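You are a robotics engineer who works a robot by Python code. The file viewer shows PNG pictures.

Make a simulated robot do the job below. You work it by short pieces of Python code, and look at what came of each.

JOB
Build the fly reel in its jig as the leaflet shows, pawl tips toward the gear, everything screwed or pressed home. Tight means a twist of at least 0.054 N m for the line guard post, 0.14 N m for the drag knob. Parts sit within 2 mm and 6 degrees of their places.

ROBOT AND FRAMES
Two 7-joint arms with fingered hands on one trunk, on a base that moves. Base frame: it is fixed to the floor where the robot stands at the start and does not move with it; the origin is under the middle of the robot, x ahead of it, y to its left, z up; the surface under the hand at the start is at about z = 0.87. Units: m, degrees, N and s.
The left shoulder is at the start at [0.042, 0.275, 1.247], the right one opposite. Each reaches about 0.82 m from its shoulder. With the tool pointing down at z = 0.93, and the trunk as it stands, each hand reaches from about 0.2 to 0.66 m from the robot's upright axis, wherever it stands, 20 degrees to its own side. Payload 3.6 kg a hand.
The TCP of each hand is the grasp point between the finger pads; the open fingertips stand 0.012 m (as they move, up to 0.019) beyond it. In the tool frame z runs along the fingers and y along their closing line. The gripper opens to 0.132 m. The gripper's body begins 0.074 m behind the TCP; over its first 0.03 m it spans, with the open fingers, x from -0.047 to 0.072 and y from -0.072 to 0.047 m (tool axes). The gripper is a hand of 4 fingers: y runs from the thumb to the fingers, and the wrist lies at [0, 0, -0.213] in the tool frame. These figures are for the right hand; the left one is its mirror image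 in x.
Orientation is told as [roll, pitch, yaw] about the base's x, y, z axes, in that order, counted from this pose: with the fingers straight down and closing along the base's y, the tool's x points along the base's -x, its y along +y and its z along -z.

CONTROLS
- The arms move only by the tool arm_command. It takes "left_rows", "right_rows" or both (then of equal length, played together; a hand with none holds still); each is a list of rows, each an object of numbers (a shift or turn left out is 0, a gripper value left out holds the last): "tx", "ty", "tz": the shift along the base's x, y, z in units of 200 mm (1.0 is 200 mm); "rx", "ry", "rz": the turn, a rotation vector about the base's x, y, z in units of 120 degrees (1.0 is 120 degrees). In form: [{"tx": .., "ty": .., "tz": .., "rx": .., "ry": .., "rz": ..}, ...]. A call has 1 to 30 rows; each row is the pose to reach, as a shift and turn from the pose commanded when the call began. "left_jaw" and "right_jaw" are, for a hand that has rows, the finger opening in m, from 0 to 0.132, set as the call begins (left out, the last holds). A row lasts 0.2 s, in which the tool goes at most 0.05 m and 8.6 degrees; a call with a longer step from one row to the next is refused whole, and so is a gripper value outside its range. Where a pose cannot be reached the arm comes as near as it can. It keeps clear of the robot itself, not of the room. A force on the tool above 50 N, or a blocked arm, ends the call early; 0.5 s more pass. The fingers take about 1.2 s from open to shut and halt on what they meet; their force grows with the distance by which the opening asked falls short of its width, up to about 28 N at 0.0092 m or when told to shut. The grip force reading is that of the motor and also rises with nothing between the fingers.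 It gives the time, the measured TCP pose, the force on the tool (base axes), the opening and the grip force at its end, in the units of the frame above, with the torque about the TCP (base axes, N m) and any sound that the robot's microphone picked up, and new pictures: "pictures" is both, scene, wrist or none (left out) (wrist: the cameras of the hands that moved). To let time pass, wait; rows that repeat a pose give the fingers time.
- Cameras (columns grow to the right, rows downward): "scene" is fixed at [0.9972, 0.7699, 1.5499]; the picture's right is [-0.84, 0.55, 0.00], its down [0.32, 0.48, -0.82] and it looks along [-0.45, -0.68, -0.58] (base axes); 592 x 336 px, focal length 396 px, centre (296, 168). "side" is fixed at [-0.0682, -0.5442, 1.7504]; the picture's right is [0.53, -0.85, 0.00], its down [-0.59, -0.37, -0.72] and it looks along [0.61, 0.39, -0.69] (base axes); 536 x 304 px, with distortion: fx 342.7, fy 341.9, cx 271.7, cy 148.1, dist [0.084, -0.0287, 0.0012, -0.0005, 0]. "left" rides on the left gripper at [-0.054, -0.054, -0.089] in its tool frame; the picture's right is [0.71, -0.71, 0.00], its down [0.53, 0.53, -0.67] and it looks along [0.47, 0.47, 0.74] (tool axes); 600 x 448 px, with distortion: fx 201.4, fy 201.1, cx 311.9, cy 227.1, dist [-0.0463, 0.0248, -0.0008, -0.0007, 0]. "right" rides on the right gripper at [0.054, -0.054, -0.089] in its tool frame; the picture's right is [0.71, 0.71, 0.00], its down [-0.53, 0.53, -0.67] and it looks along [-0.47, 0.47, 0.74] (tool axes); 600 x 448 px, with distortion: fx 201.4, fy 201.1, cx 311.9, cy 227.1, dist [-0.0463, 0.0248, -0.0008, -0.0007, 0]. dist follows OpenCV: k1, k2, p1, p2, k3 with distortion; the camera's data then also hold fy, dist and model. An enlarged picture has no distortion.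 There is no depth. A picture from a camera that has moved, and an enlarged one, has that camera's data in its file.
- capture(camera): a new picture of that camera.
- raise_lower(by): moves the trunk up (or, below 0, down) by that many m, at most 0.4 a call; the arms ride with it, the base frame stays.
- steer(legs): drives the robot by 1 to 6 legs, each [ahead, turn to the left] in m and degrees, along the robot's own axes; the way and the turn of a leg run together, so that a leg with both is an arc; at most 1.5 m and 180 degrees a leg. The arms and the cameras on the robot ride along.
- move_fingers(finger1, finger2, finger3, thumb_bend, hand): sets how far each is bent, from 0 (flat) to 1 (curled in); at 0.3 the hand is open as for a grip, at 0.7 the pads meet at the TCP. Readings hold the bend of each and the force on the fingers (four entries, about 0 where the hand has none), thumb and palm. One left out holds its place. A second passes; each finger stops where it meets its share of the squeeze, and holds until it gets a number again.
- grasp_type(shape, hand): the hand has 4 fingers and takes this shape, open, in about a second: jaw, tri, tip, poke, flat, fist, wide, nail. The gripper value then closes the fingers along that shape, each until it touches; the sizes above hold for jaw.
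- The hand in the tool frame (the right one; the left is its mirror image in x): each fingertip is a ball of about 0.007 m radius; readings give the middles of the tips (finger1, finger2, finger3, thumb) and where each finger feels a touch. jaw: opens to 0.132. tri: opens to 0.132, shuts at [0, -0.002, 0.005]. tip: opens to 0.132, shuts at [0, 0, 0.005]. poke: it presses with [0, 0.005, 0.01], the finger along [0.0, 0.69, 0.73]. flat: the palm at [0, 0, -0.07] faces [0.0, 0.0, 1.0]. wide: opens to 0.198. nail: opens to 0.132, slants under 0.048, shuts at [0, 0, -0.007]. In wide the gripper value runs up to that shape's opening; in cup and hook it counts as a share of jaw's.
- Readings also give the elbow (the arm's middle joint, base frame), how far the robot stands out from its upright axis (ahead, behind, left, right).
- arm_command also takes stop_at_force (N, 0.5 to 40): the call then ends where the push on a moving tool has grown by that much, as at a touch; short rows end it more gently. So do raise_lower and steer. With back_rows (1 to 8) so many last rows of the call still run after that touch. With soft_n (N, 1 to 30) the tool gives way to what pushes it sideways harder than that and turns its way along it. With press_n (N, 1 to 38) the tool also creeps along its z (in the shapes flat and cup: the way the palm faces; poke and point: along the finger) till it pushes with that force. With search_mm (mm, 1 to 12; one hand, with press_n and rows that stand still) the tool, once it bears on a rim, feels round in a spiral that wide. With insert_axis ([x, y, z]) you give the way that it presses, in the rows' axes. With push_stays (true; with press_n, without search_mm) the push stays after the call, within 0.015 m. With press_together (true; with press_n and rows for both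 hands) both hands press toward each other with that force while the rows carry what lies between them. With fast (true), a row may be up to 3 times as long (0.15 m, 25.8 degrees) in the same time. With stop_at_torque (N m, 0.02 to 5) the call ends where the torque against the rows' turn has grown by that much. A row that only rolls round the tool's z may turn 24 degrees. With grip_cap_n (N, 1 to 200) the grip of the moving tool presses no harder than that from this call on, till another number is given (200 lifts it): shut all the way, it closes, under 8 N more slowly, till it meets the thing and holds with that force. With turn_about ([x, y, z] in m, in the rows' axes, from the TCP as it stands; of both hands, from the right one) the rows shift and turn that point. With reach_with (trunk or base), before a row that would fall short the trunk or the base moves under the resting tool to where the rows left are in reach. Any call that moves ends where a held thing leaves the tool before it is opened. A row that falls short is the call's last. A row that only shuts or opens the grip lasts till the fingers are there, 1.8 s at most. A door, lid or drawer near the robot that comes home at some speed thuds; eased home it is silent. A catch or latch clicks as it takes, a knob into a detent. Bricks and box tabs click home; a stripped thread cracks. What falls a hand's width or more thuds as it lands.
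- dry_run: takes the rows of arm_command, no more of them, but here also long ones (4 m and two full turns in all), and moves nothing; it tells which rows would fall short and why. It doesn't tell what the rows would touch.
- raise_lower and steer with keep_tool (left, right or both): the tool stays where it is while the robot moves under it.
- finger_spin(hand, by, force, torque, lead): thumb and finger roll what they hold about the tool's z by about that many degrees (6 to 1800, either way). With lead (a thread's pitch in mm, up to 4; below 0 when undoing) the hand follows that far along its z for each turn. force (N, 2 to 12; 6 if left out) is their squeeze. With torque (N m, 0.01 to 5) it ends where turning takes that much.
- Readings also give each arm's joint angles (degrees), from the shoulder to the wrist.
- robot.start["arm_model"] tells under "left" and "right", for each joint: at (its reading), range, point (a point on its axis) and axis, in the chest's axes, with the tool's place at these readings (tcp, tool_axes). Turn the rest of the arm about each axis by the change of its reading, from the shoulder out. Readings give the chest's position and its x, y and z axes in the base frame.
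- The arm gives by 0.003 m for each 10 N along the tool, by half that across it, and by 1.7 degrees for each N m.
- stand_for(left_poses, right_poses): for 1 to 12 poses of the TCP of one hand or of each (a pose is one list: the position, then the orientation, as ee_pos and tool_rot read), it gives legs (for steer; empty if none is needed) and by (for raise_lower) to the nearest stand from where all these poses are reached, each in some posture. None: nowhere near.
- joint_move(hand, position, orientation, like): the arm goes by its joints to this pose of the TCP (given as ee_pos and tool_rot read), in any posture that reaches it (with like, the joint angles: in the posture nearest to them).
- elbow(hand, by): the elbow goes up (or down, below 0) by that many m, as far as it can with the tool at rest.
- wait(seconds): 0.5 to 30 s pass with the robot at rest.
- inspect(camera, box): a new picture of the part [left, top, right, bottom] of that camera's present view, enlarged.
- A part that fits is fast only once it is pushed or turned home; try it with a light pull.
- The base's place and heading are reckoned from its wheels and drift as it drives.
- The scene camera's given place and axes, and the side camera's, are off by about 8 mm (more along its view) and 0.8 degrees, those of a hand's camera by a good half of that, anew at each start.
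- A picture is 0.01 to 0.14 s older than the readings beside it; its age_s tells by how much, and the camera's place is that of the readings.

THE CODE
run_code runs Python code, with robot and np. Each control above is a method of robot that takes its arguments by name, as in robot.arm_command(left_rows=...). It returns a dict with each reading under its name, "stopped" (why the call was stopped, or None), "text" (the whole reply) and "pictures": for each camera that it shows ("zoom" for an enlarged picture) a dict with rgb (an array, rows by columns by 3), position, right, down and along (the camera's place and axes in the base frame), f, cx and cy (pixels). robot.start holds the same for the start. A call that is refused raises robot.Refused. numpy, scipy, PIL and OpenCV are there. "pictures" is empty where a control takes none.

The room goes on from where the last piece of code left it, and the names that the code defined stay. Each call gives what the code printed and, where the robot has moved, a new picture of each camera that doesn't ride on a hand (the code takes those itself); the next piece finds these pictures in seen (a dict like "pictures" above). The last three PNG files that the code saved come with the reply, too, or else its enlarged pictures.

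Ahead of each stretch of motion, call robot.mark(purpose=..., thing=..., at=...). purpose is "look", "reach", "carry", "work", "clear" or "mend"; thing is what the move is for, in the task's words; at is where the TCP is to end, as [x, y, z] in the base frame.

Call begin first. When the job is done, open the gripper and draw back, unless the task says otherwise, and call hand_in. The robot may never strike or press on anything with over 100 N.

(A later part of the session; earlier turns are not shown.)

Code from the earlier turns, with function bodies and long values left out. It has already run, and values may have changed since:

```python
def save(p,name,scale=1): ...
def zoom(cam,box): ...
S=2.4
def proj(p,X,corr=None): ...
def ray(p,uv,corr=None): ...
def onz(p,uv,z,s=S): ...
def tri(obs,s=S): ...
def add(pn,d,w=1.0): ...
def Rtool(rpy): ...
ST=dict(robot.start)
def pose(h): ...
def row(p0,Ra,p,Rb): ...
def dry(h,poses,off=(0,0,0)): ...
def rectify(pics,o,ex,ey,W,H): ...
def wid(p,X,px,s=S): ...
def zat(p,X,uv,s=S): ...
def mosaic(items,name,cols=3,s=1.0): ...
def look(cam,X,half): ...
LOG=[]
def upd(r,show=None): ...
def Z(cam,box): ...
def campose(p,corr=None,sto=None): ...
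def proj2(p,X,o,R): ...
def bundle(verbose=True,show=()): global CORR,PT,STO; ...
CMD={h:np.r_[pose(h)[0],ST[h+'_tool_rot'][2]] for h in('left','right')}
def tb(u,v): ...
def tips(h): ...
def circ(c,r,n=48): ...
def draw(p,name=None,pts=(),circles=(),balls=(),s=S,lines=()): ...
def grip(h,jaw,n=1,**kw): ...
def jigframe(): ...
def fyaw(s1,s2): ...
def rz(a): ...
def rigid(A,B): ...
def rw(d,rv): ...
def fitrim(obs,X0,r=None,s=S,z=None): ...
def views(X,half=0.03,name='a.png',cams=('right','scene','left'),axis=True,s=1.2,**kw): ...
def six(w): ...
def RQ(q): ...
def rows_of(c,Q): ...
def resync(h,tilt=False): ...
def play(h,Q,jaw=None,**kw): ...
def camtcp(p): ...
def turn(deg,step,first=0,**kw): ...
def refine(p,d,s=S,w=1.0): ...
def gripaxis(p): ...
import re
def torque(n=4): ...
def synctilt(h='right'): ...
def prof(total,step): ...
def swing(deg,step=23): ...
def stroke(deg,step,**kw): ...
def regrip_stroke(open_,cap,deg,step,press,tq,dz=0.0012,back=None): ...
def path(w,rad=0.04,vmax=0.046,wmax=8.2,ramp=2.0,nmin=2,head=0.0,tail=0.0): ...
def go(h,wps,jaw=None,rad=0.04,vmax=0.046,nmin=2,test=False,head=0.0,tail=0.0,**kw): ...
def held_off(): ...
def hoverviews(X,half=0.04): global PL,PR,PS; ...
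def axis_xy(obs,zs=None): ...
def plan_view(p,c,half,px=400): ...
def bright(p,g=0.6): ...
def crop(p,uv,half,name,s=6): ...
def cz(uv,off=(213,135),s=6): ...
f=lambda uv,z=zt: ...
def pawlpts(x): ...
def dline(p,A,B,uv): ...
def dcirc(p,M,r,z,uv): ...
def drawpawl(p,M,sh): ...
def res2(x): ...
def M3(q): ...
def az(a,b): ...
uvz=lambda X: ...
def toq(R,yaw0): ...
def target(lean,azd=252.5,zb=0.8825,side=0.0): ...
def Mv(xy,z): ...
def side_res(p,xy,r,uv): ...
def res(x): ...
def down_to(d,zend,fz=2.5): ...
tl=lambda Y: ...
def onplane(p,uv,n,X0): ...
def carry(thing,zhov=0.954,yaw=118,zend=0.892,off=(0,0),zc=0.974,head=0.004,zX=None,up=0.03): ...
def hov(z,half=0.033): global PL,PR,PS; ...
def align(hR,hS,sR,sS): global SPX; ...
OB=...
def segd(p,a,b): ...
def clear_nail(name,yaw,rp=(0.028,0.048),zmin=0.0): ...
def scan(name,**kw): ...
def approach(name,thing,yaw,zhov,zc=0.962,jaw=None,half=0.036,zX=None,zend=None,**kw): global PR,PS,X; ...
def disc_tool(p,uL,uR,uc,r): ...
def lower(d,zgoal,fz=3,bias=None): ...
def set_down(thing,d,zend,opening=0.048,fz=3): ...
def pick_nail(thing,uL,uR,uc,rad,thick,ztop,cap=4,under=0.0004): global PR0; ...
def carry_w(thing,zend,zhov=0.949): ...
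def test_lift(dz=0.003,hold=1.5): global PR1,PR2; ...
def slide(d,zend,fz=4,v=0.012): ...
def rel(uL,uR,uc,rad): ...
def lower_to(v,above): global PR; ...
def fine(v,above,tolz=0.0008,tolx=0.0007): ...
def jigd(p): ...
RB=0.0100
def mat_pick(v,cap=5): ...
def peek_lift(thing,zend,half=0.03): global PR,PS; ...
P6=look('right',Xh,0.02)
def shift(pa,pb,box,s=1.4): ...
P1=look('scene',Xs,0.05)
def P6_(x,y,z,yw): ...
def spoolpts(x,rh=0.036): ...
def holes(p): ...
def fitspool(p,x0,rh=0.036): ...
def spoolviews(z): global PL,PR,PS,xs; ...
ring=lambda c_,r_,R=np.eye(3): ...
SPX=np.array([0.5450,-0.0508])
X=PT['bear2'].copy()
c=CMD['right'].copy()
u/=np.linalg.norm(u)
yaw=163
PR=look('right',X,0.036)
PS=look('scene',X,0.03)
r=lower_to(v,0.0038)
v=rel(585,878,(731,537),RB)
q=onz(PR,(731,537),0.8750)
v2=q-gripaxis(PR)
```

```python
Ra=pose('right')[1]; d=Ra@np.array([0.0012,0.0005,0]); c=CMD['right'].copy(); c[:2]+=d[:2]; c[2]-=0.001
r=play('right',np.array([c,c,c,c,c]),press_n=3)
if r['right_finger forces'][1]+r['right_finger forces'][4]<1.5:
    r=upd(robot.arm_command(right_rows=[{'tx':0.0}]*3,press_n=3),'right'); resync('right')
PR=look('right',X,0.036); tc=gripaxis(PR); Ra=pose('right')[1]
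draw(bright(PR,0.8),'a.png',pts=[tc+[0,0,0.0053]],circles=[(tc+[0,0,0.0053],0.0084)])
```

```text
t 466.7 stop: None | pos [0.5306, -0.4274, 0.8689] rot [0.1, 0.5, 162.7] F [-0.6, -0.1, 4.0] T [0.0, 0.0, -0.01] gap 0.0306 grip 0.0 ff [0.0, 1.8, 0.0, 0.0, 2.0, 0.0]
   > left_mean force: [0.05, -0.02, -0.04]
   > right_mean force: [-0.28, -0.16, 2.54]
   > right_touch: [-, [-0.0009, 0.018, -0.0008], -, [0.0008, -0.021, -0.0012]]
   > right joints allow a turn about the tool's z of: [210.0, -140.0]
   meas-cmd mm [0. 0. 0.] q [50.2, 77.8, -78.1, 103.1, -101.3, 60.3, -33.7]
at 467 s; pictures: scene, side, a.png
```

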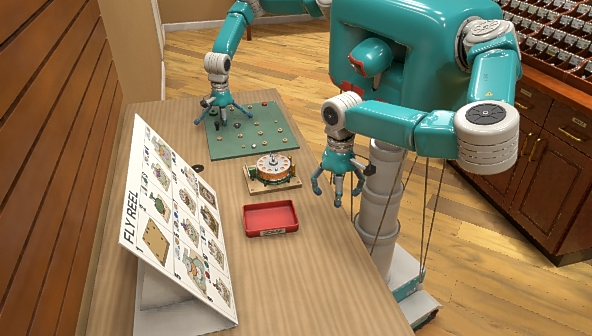

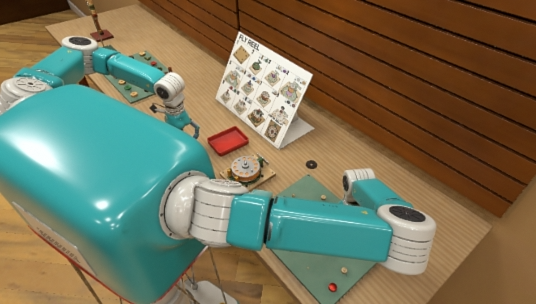

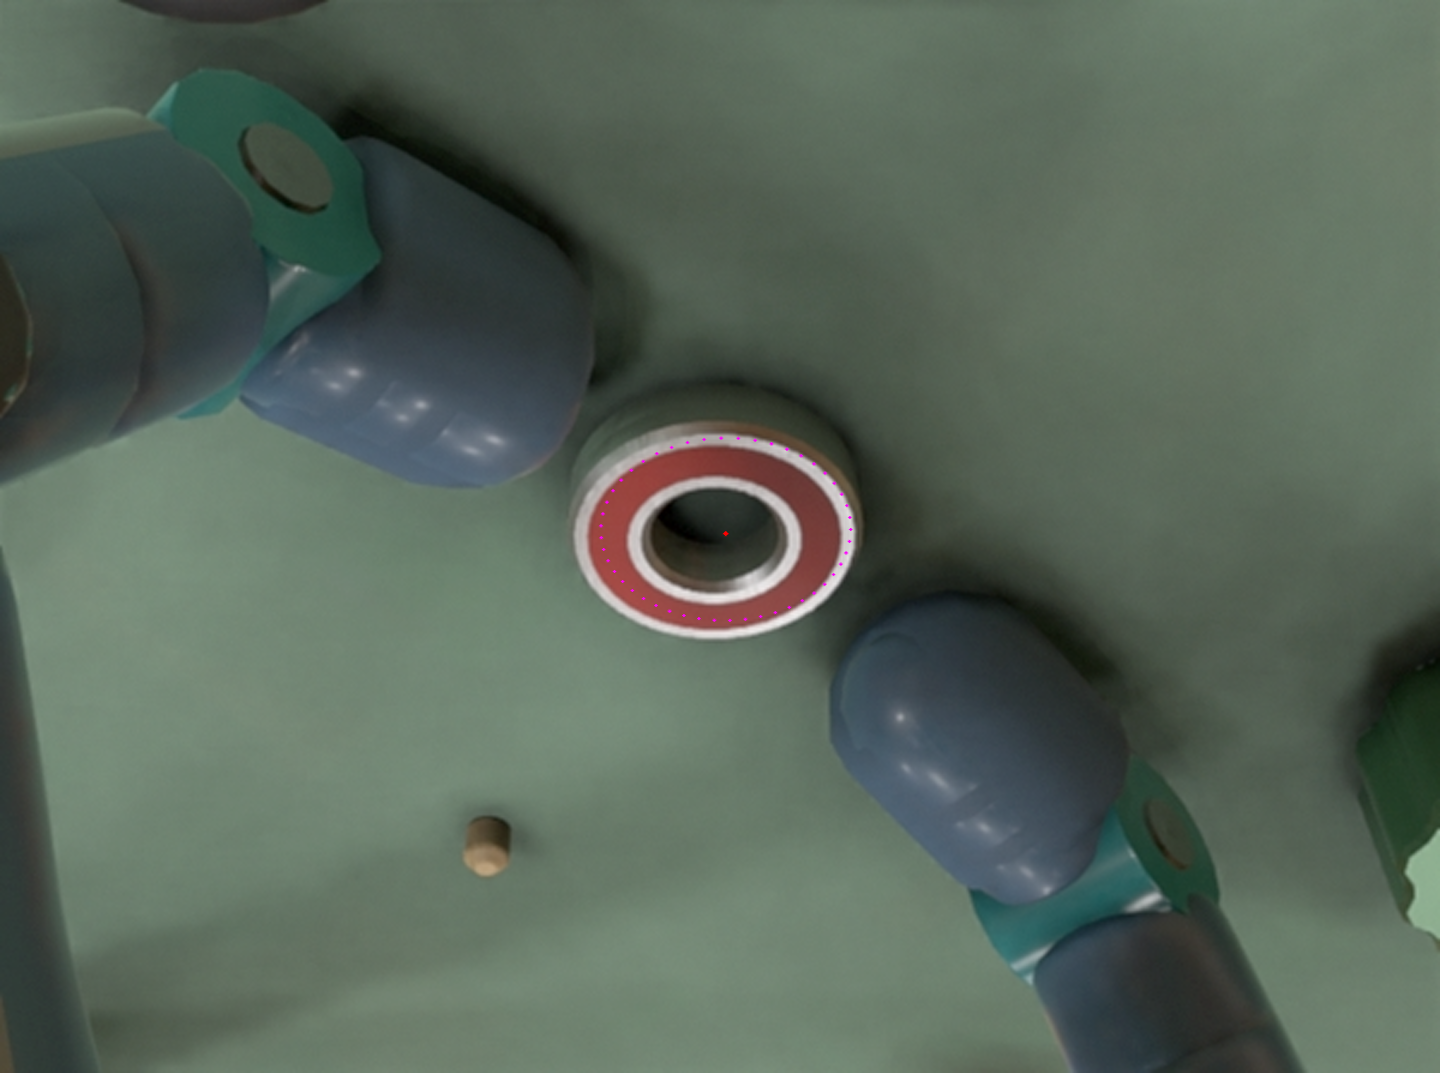

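```python
d=Ra@np.array([-0.0007,-0.0002,0]); c=CMD['right'].copy(); c[:2]+=d[:2]
r=play('right',np.array([c]*4),jaw=0.0,press_n=3,grip_cap_n=3)
if ST['right_finger_gap']>0.017: r=grip('right',0.0,grip_cap_n=3)
print(ST['right_fingertips'])
PR=look('right',X,0.036); tc=gripaxis(PR); Ra=pose('right')[1]
draw(bright(PR,0.8),'a.png',pts=[tc+[0,0,0.0053]],circles=[(tc+[0,0,0.0053],0.0084)])
```

```text
t 468.0 stop: None | pos [0.5306, -0.4269, 0.8699] rot [0.2, 0.3, 162.9] F [0.5, -0.3, 2.1] T [0.05, 0.12, 0.02] gap 0.0185 grip 3.1 ff [0.0, 2.3, 1.4, 0.0, 1.8, 0.0]
   > left_mean force: [-0.14, 0.06, 0.07]
   > right_mean force: [0.13, -0.19, 2.94]
   > right_touch: [-, [-0.0015, 0.0101, -0.0057], [-0.0937, -0.0002, -0.0024], [0.0009, -0.0112, -0.0062]]
   > right joints allow a turn about the tool's z of: [210.0, -140.0]
   meas-cmd mm [0. 0. 0.] q [50.1, 77.7, -78.1, 103.2, -101.3, 60.4, -33.6]
t 468.5 stop: None | pos [0.5305, -0.4267, 0.8703] rot [0.2, 0.1, 162.8] F [-0.1, 0.2, 2.6] T [0.05, 0.18, -0.01] gap 0.0174 grip 3.4 ff [0.0, 2.6, 1.9, 0.0, 2.3, 0.0]
   > left_mean force: [0.09, 0.47, 0.0]
   > right_mean force: [-0.42, 0.04, 3.15]
   > right_touch: [-, [-0.0014, 0.0099, -0.0045], [-0.092, -0.0003, -0.0006], [0.0011, -0.0117, -0.0059]]
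   > right joints allow a turn about the tool's z of: [210.0, -140.0]
   tips mm [[90.4, 0.6, -3.6], [0.5, 13.5, -7.0], [-91.9, 0.0, -6.1], [-0.2, -15.4, -8.3]]
[[0.0904, 0.0006, -0.0036], [0.0005, 0.0135, -0.007], [-0.0919, 0.0, -0.0061], [-0.0002, -0.0154, -0.0083]]
at 469 s; pictures: scene, side, a.png
```

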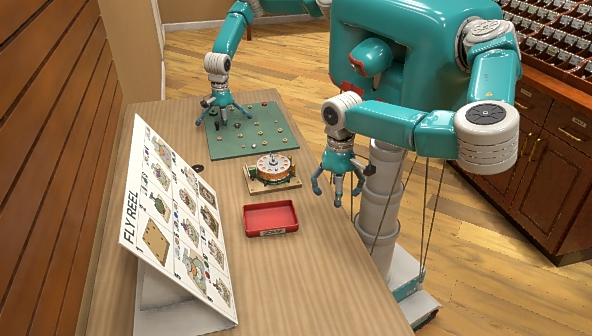

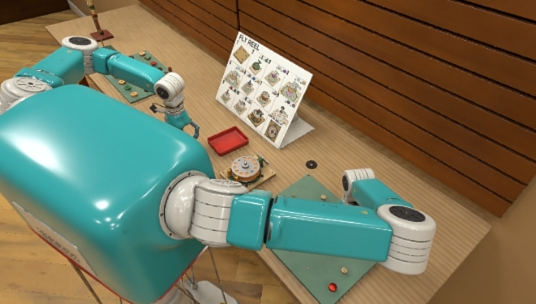

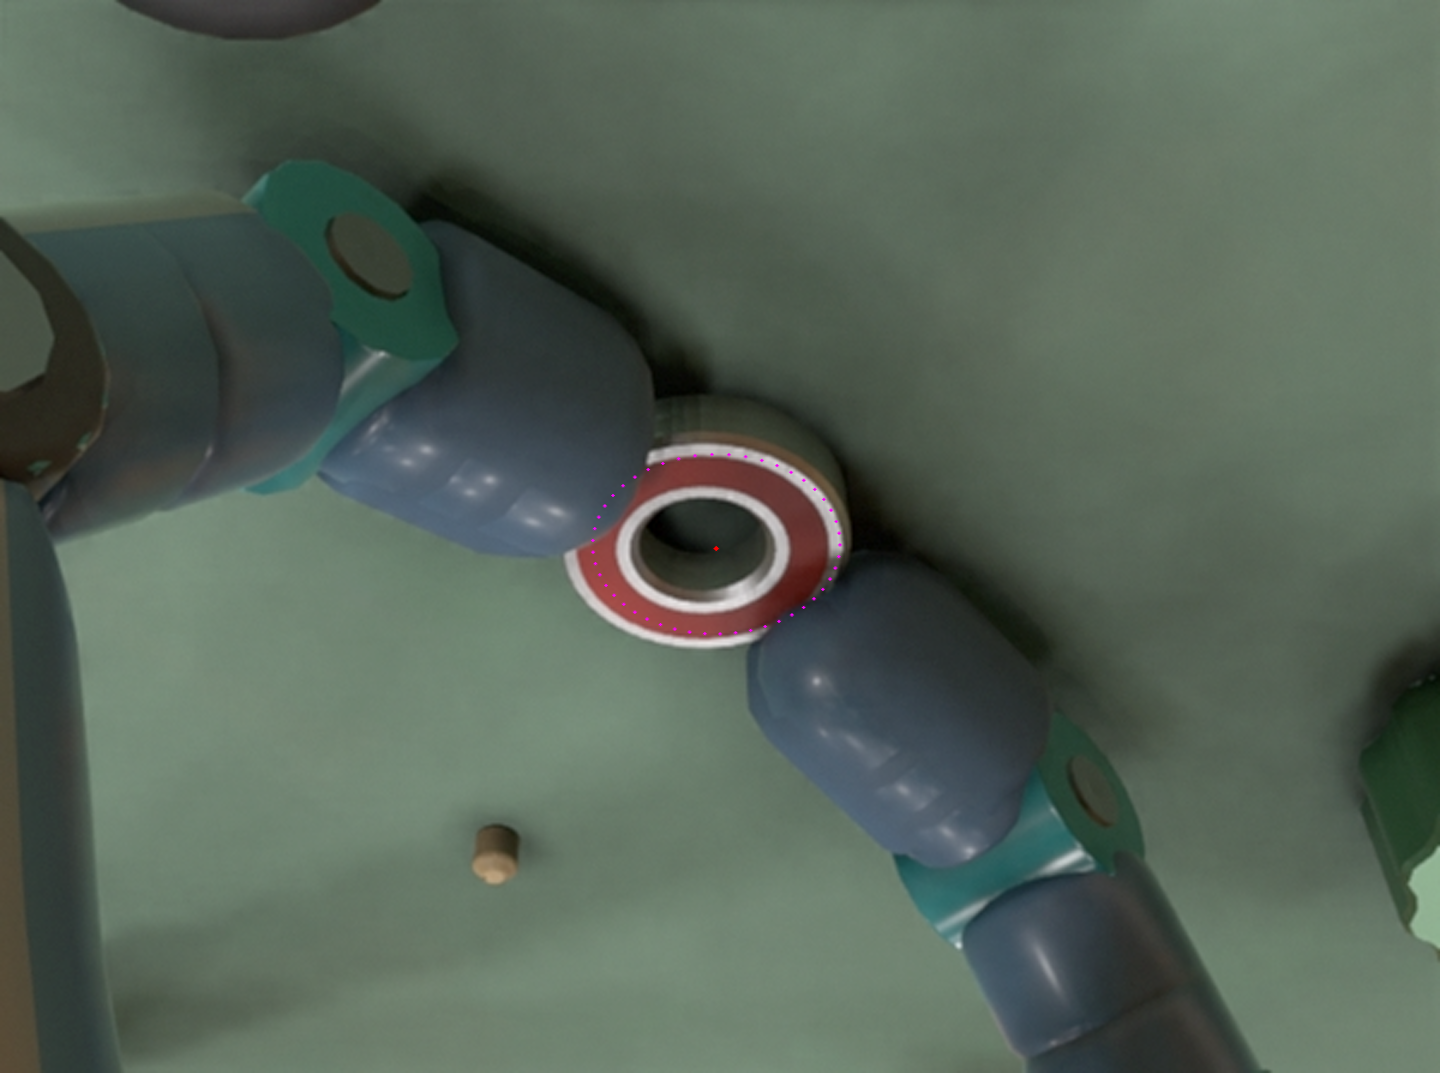

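```python
robot.mark(purpose='carry',thing='bearing',at=[SPX[0],SPX[1],0.925])
c=CMD['right'].copy()
r=play('right',np.array([c+[0,0,dz,0,0,0] for dz in (0.002,0.005,0.009,0.014,0.017)])); print(r['right_fingertips'])
Xh=pose('right')[0]+[0,0,0.001]
P7=look('right',Xh,0.02); P8=look('scene',Xh,0.014); P9=look('side',Xh,0.016)
tc=gripaxis(P7)
mosaic([draw(bright(P6,0.8),s=1.4,pts=[gripaxis(P6)+[0,0,0.001]]),draw(bright(P7,0.8),s=1.4,pts=[tc+[0,0,0.001]]),draw(bright(P8,0.8),s=1.4),draw(bright(P9,0.8),s=1.4)],'b.png',2)
```

```text
t 469.9 stop: None | pos [0.5306, -0.428, 0.8852] rot [0.1, 0.4, 162.7] F [-0.5, -0.5, -0.8] T [0.01, -0.01, -0.02] gap 0.0167 grip 3.0 ff [0.1, 1.3, 0.0, 0.0, 1.3, 0.0]
   > right_touch: [-, [-0.0007, 0.009, -0.002], -, [0.0011, -0.0103, -0.0019]]
   > right joints allow a turn about the tool's z of: [210.0, -140.0]
   meas-cmd mm [ 0.  -1.1 -1.7] q [51.2, 79.3, -77.3, 105.0, -100.1, 61.9, -33.6]
[[0.0876, 0.0005, -0.0018], [-0.0003, 0.0128, -0.0071], [-0.0872, 0.0005, -0.0024], [-0.0002, -0.0154, -0.0083]]
at 470 s; pictures: scene, side, b.png
```

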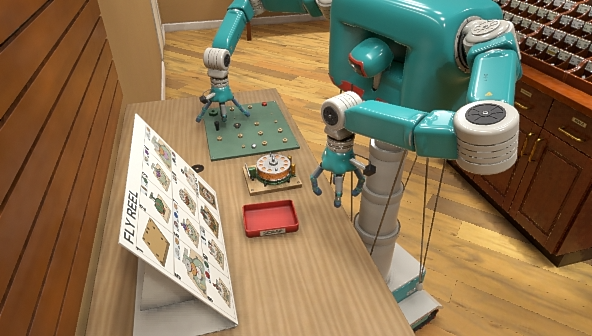

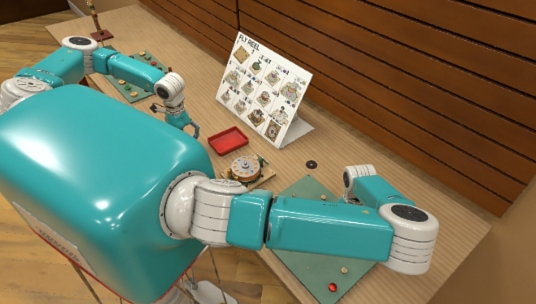

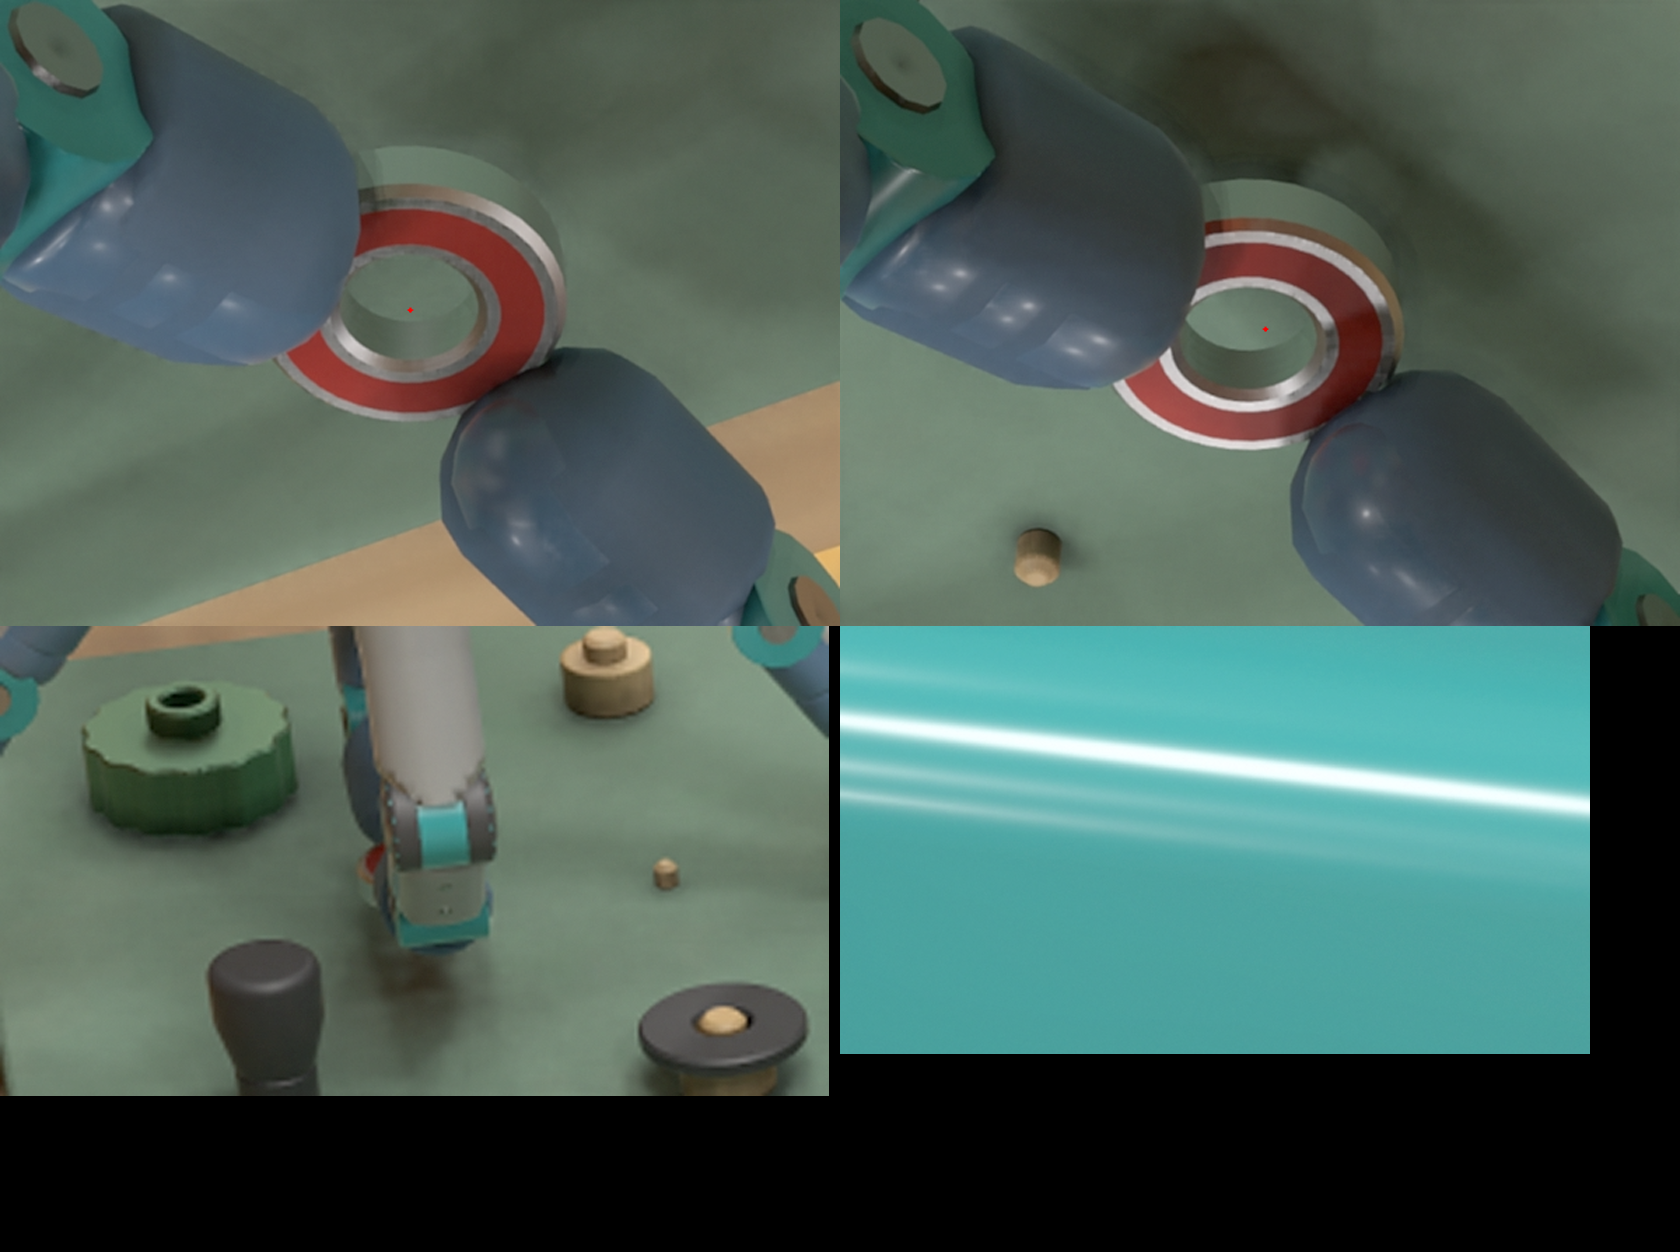

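```python
r=upd(robot.wait(seconds=0.6),'right'); print(r['right_fingertips'])
P8=look('right',Xh,0.02)
for nm,b in (('bearing',(380,200,560,370)),('bearing lo',(300,400,440,455)),('f1',(10,30,250,320)),('f2',(460,440,830,620))):
    print(nm,shift(P7,P8,b))
mosaic([draw(bright(p,0.8),s=1.4) for p in (P7,P8)],'b.png',2)
```

```text
t 470.5 stop: None | pos [0.5307, -0.4279, 0.8852] rot [0.2, 0.4, 162.7] F [-0.6, -0.5, -0.5] T [0.01, 0.01, 0.0] gap 0.0167 grip 3.2 ff [0.1, 1.4, 0.1, 0.0, 1.2, 0.0]
   > left_mean force: [-0.09, 0.05, 0.12]
   > right_mean force: [-0.06, -0.27, -0.17]
   > right_touch: [-, [-0.0007, 0.0087, -0.0015], -, [0.0008, -0.01, -0.002]]
[[0.0876, 0.0005, -0.0018], [-0.0003, 0.0128, -0.0071], [-0.0895, -0.0006, -0.0033], [-0.0002, -0.0154, -0.0083]]
bearing [ 1.38 -1.76]
bearing lo [ 1.21 -1.73]
f1 [ 0.9  -1.78]
f2 [ 1.49 -1.86]
at 471 s; pictures: scene, side, b.png
```

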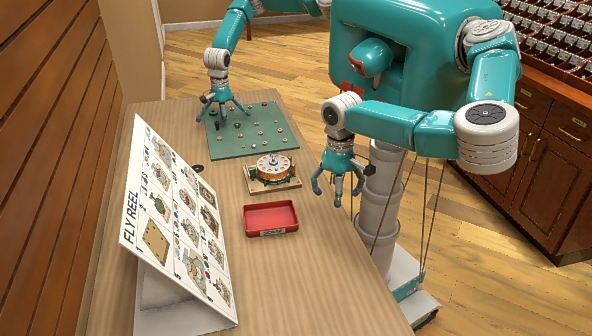

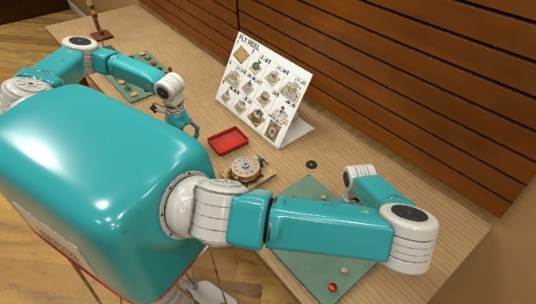

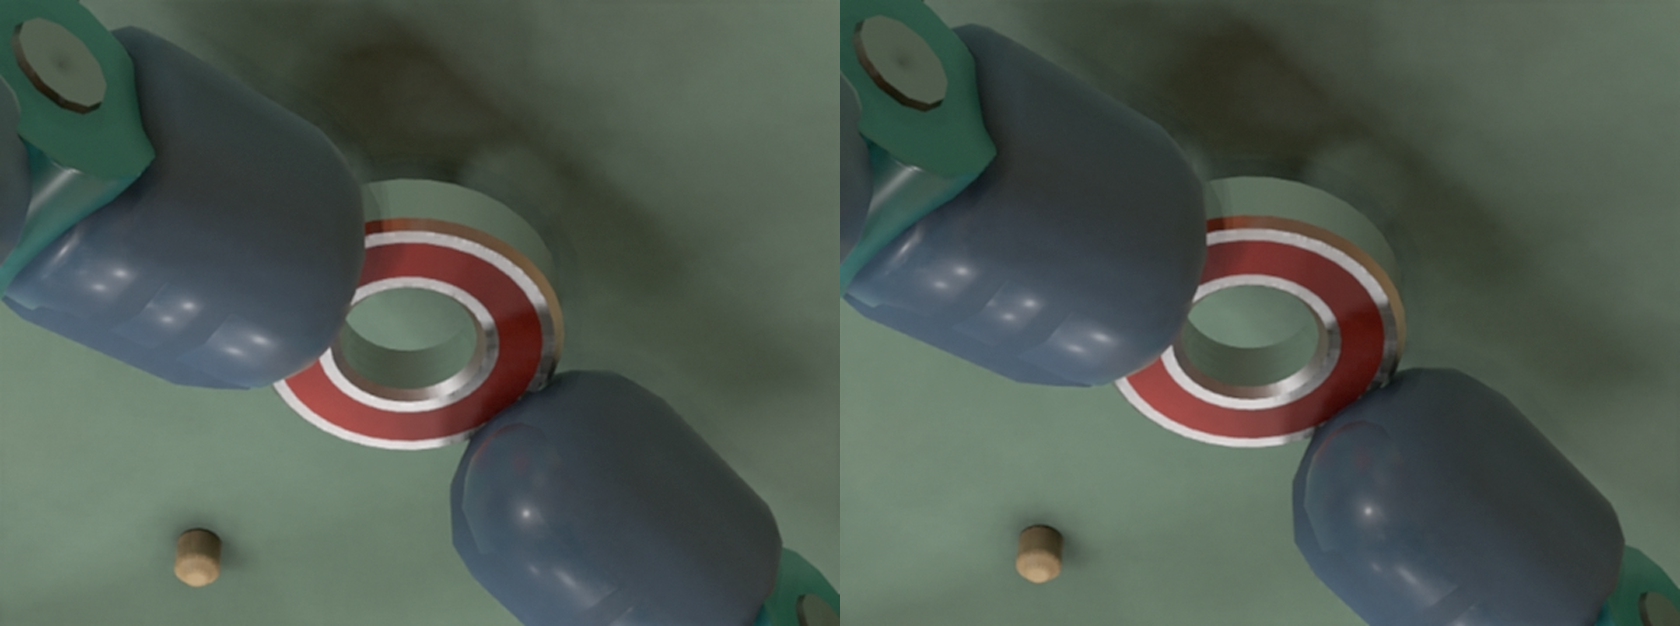

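```python
r=carry('bearing',zhov=0.952,zend=0.925,zc=0.970,head=0.005,up=0.042,zX=0.947)
OB.pop('bear2',None); print(r['right_touch'])
```

```text
t 473.9 stop: None | pos [0.5435, -0.0525, 0.9505] rot [0.3, 0.2, 118.0] F [-0.1, 0.5, 0.5] T [-0.03, 0.03, -0.01] gap 0.014 grip 3.7 ff [0.0, 2.1, 0.0, 0.0, 2.1, 0.1]
   > right_touch: [-, [0.0002, 0.0095, -0.0011], -, [-0.0007, -0.0112, -0.0009]]
   > right joints allow a turn about the tool's z of: [130.0, -230.0]
   meas-cmd mm [-1.5 -1.7 -1.5] q [72.2, 27.3, -75.4, 97.0, -104.5, 86.2, 54.8]
[[0.0876, 0.0005, -0.0018], [-0.0003, 0.0128, -0.0071], [-0.0895, -0.0006, -0.0033], [-0.0007, -0.0145, -0.0068]]
[None, [0.0002, 0.0095, -0.0011], None, [-0.0007, -0.0112, -0.0009]]
at 474 s; pictures: scene, side, a.png, b.png, c.png
```

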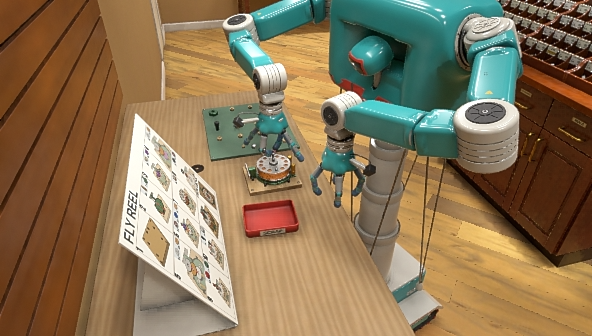

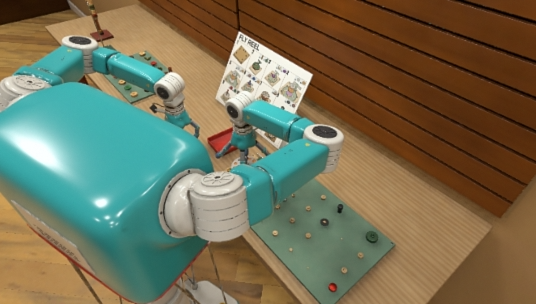

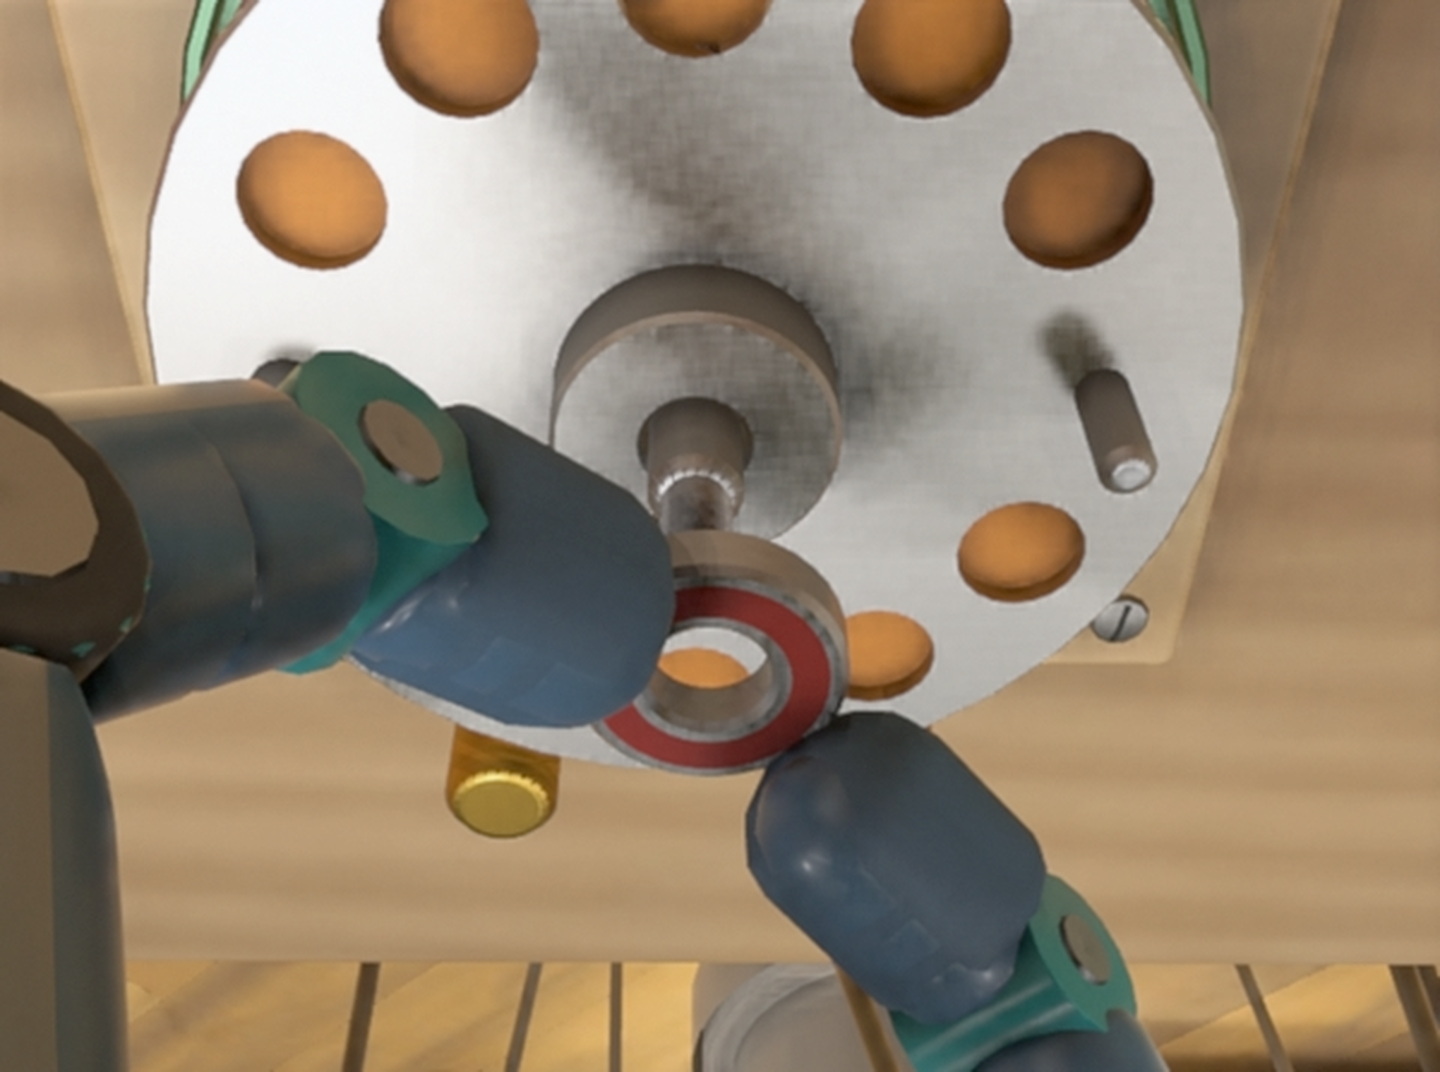

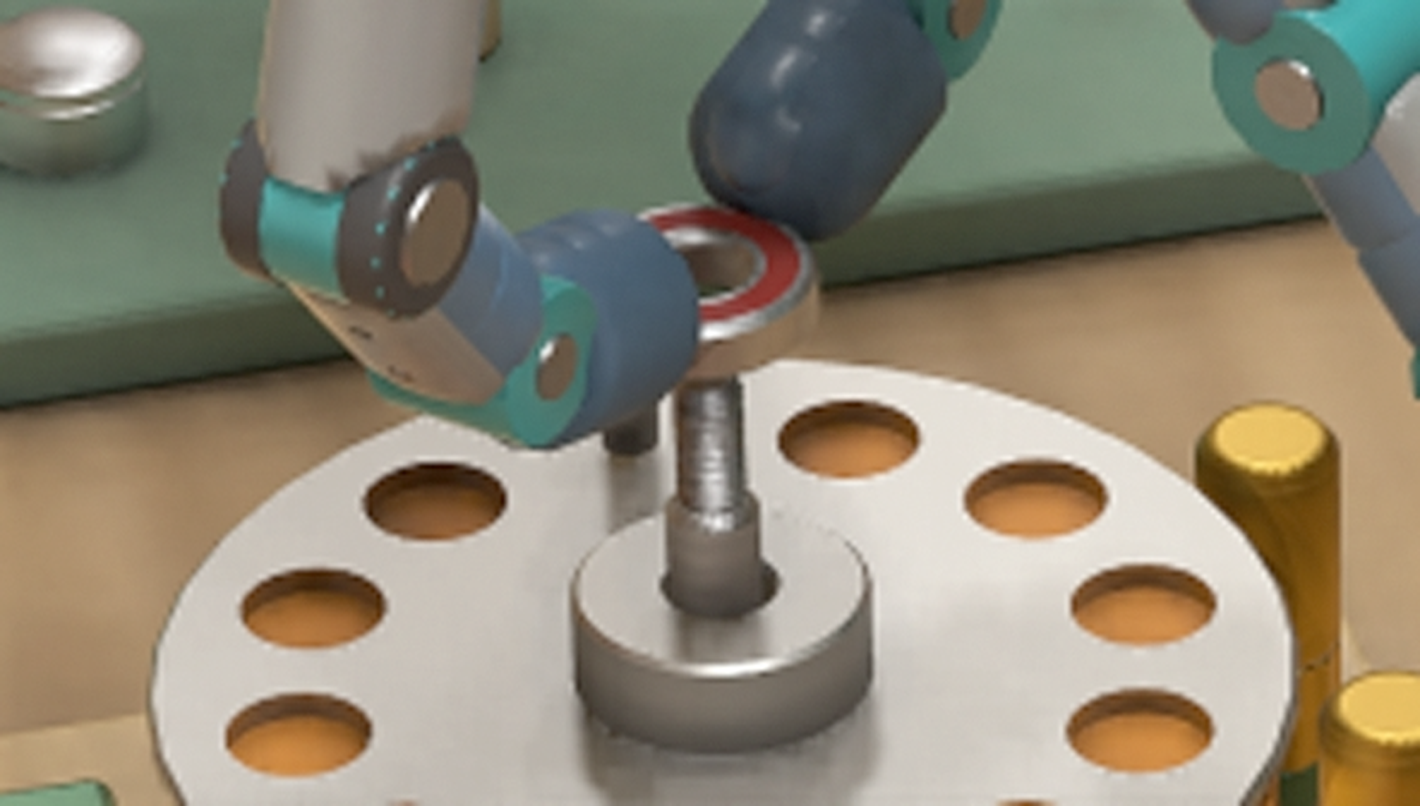

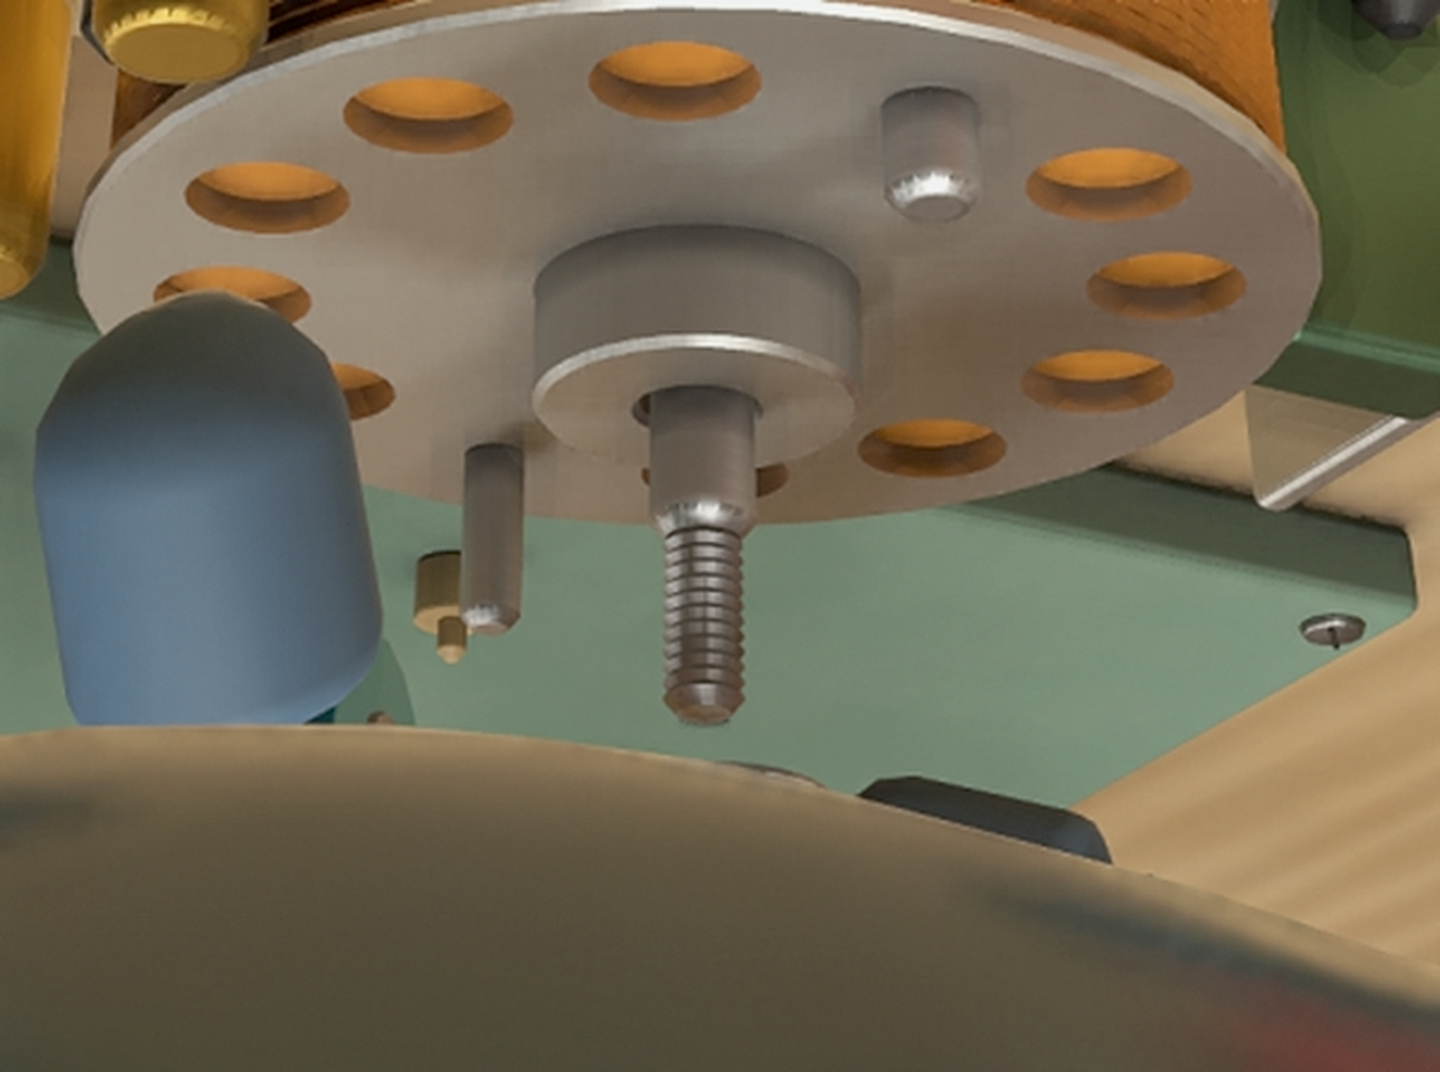

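```python
d=align((710,676),(705,268),(696,495),(713,510))
if np.linalg.norm(d)<0.004:
    ok=set_down('bearing',d,0.9262,opening=0.034,fz=3.5)
    hov(0.932)
```

```text
hole [ 0.5453 -0.0502] z 0.9513 0.9525 spindle [ 0.5459 -0.0493] d mm [0.61 0.89] tcp [ 0.5443 -0.0509  0.9499]
t 475.9 stop: stopped in row 7 (right hand): the force on the tool changed by as much as was asked; the commanded pose now lies on the row's line, as far along as the tool got | pos [0.5447, -0.0514, 0.9293] rot [0.3, 0.2, 118.0] F [-0.2, 0.4, -0.6] T [0.03, 0.04, 0.03] gap 0.014 grip 2.9 ff [0.0, 2.5, 0.0, 0.1, 2.2, 0.1]
   > right_touch: [-, [-0.0001, 0.0092, -0.0009], -, [0.0007, -0.0104, -0.0013]]
   > right joints allow a turn about the tool's z of: [130.0, -220.0]
   > stopped in row 7 (right hand): the force on the tool changed by as much as was asked; the commanded pose now lies on the row's line, as far along as the tool got
   meas-cmd mm [0. 0. 0.] q [70.8, 26.2, -76.8, 95.1, -106.3, 84.5, 54.1]
STOPPED HIGH
at 476 s; pictures: scene, side, a.png, b.png, c.png
```

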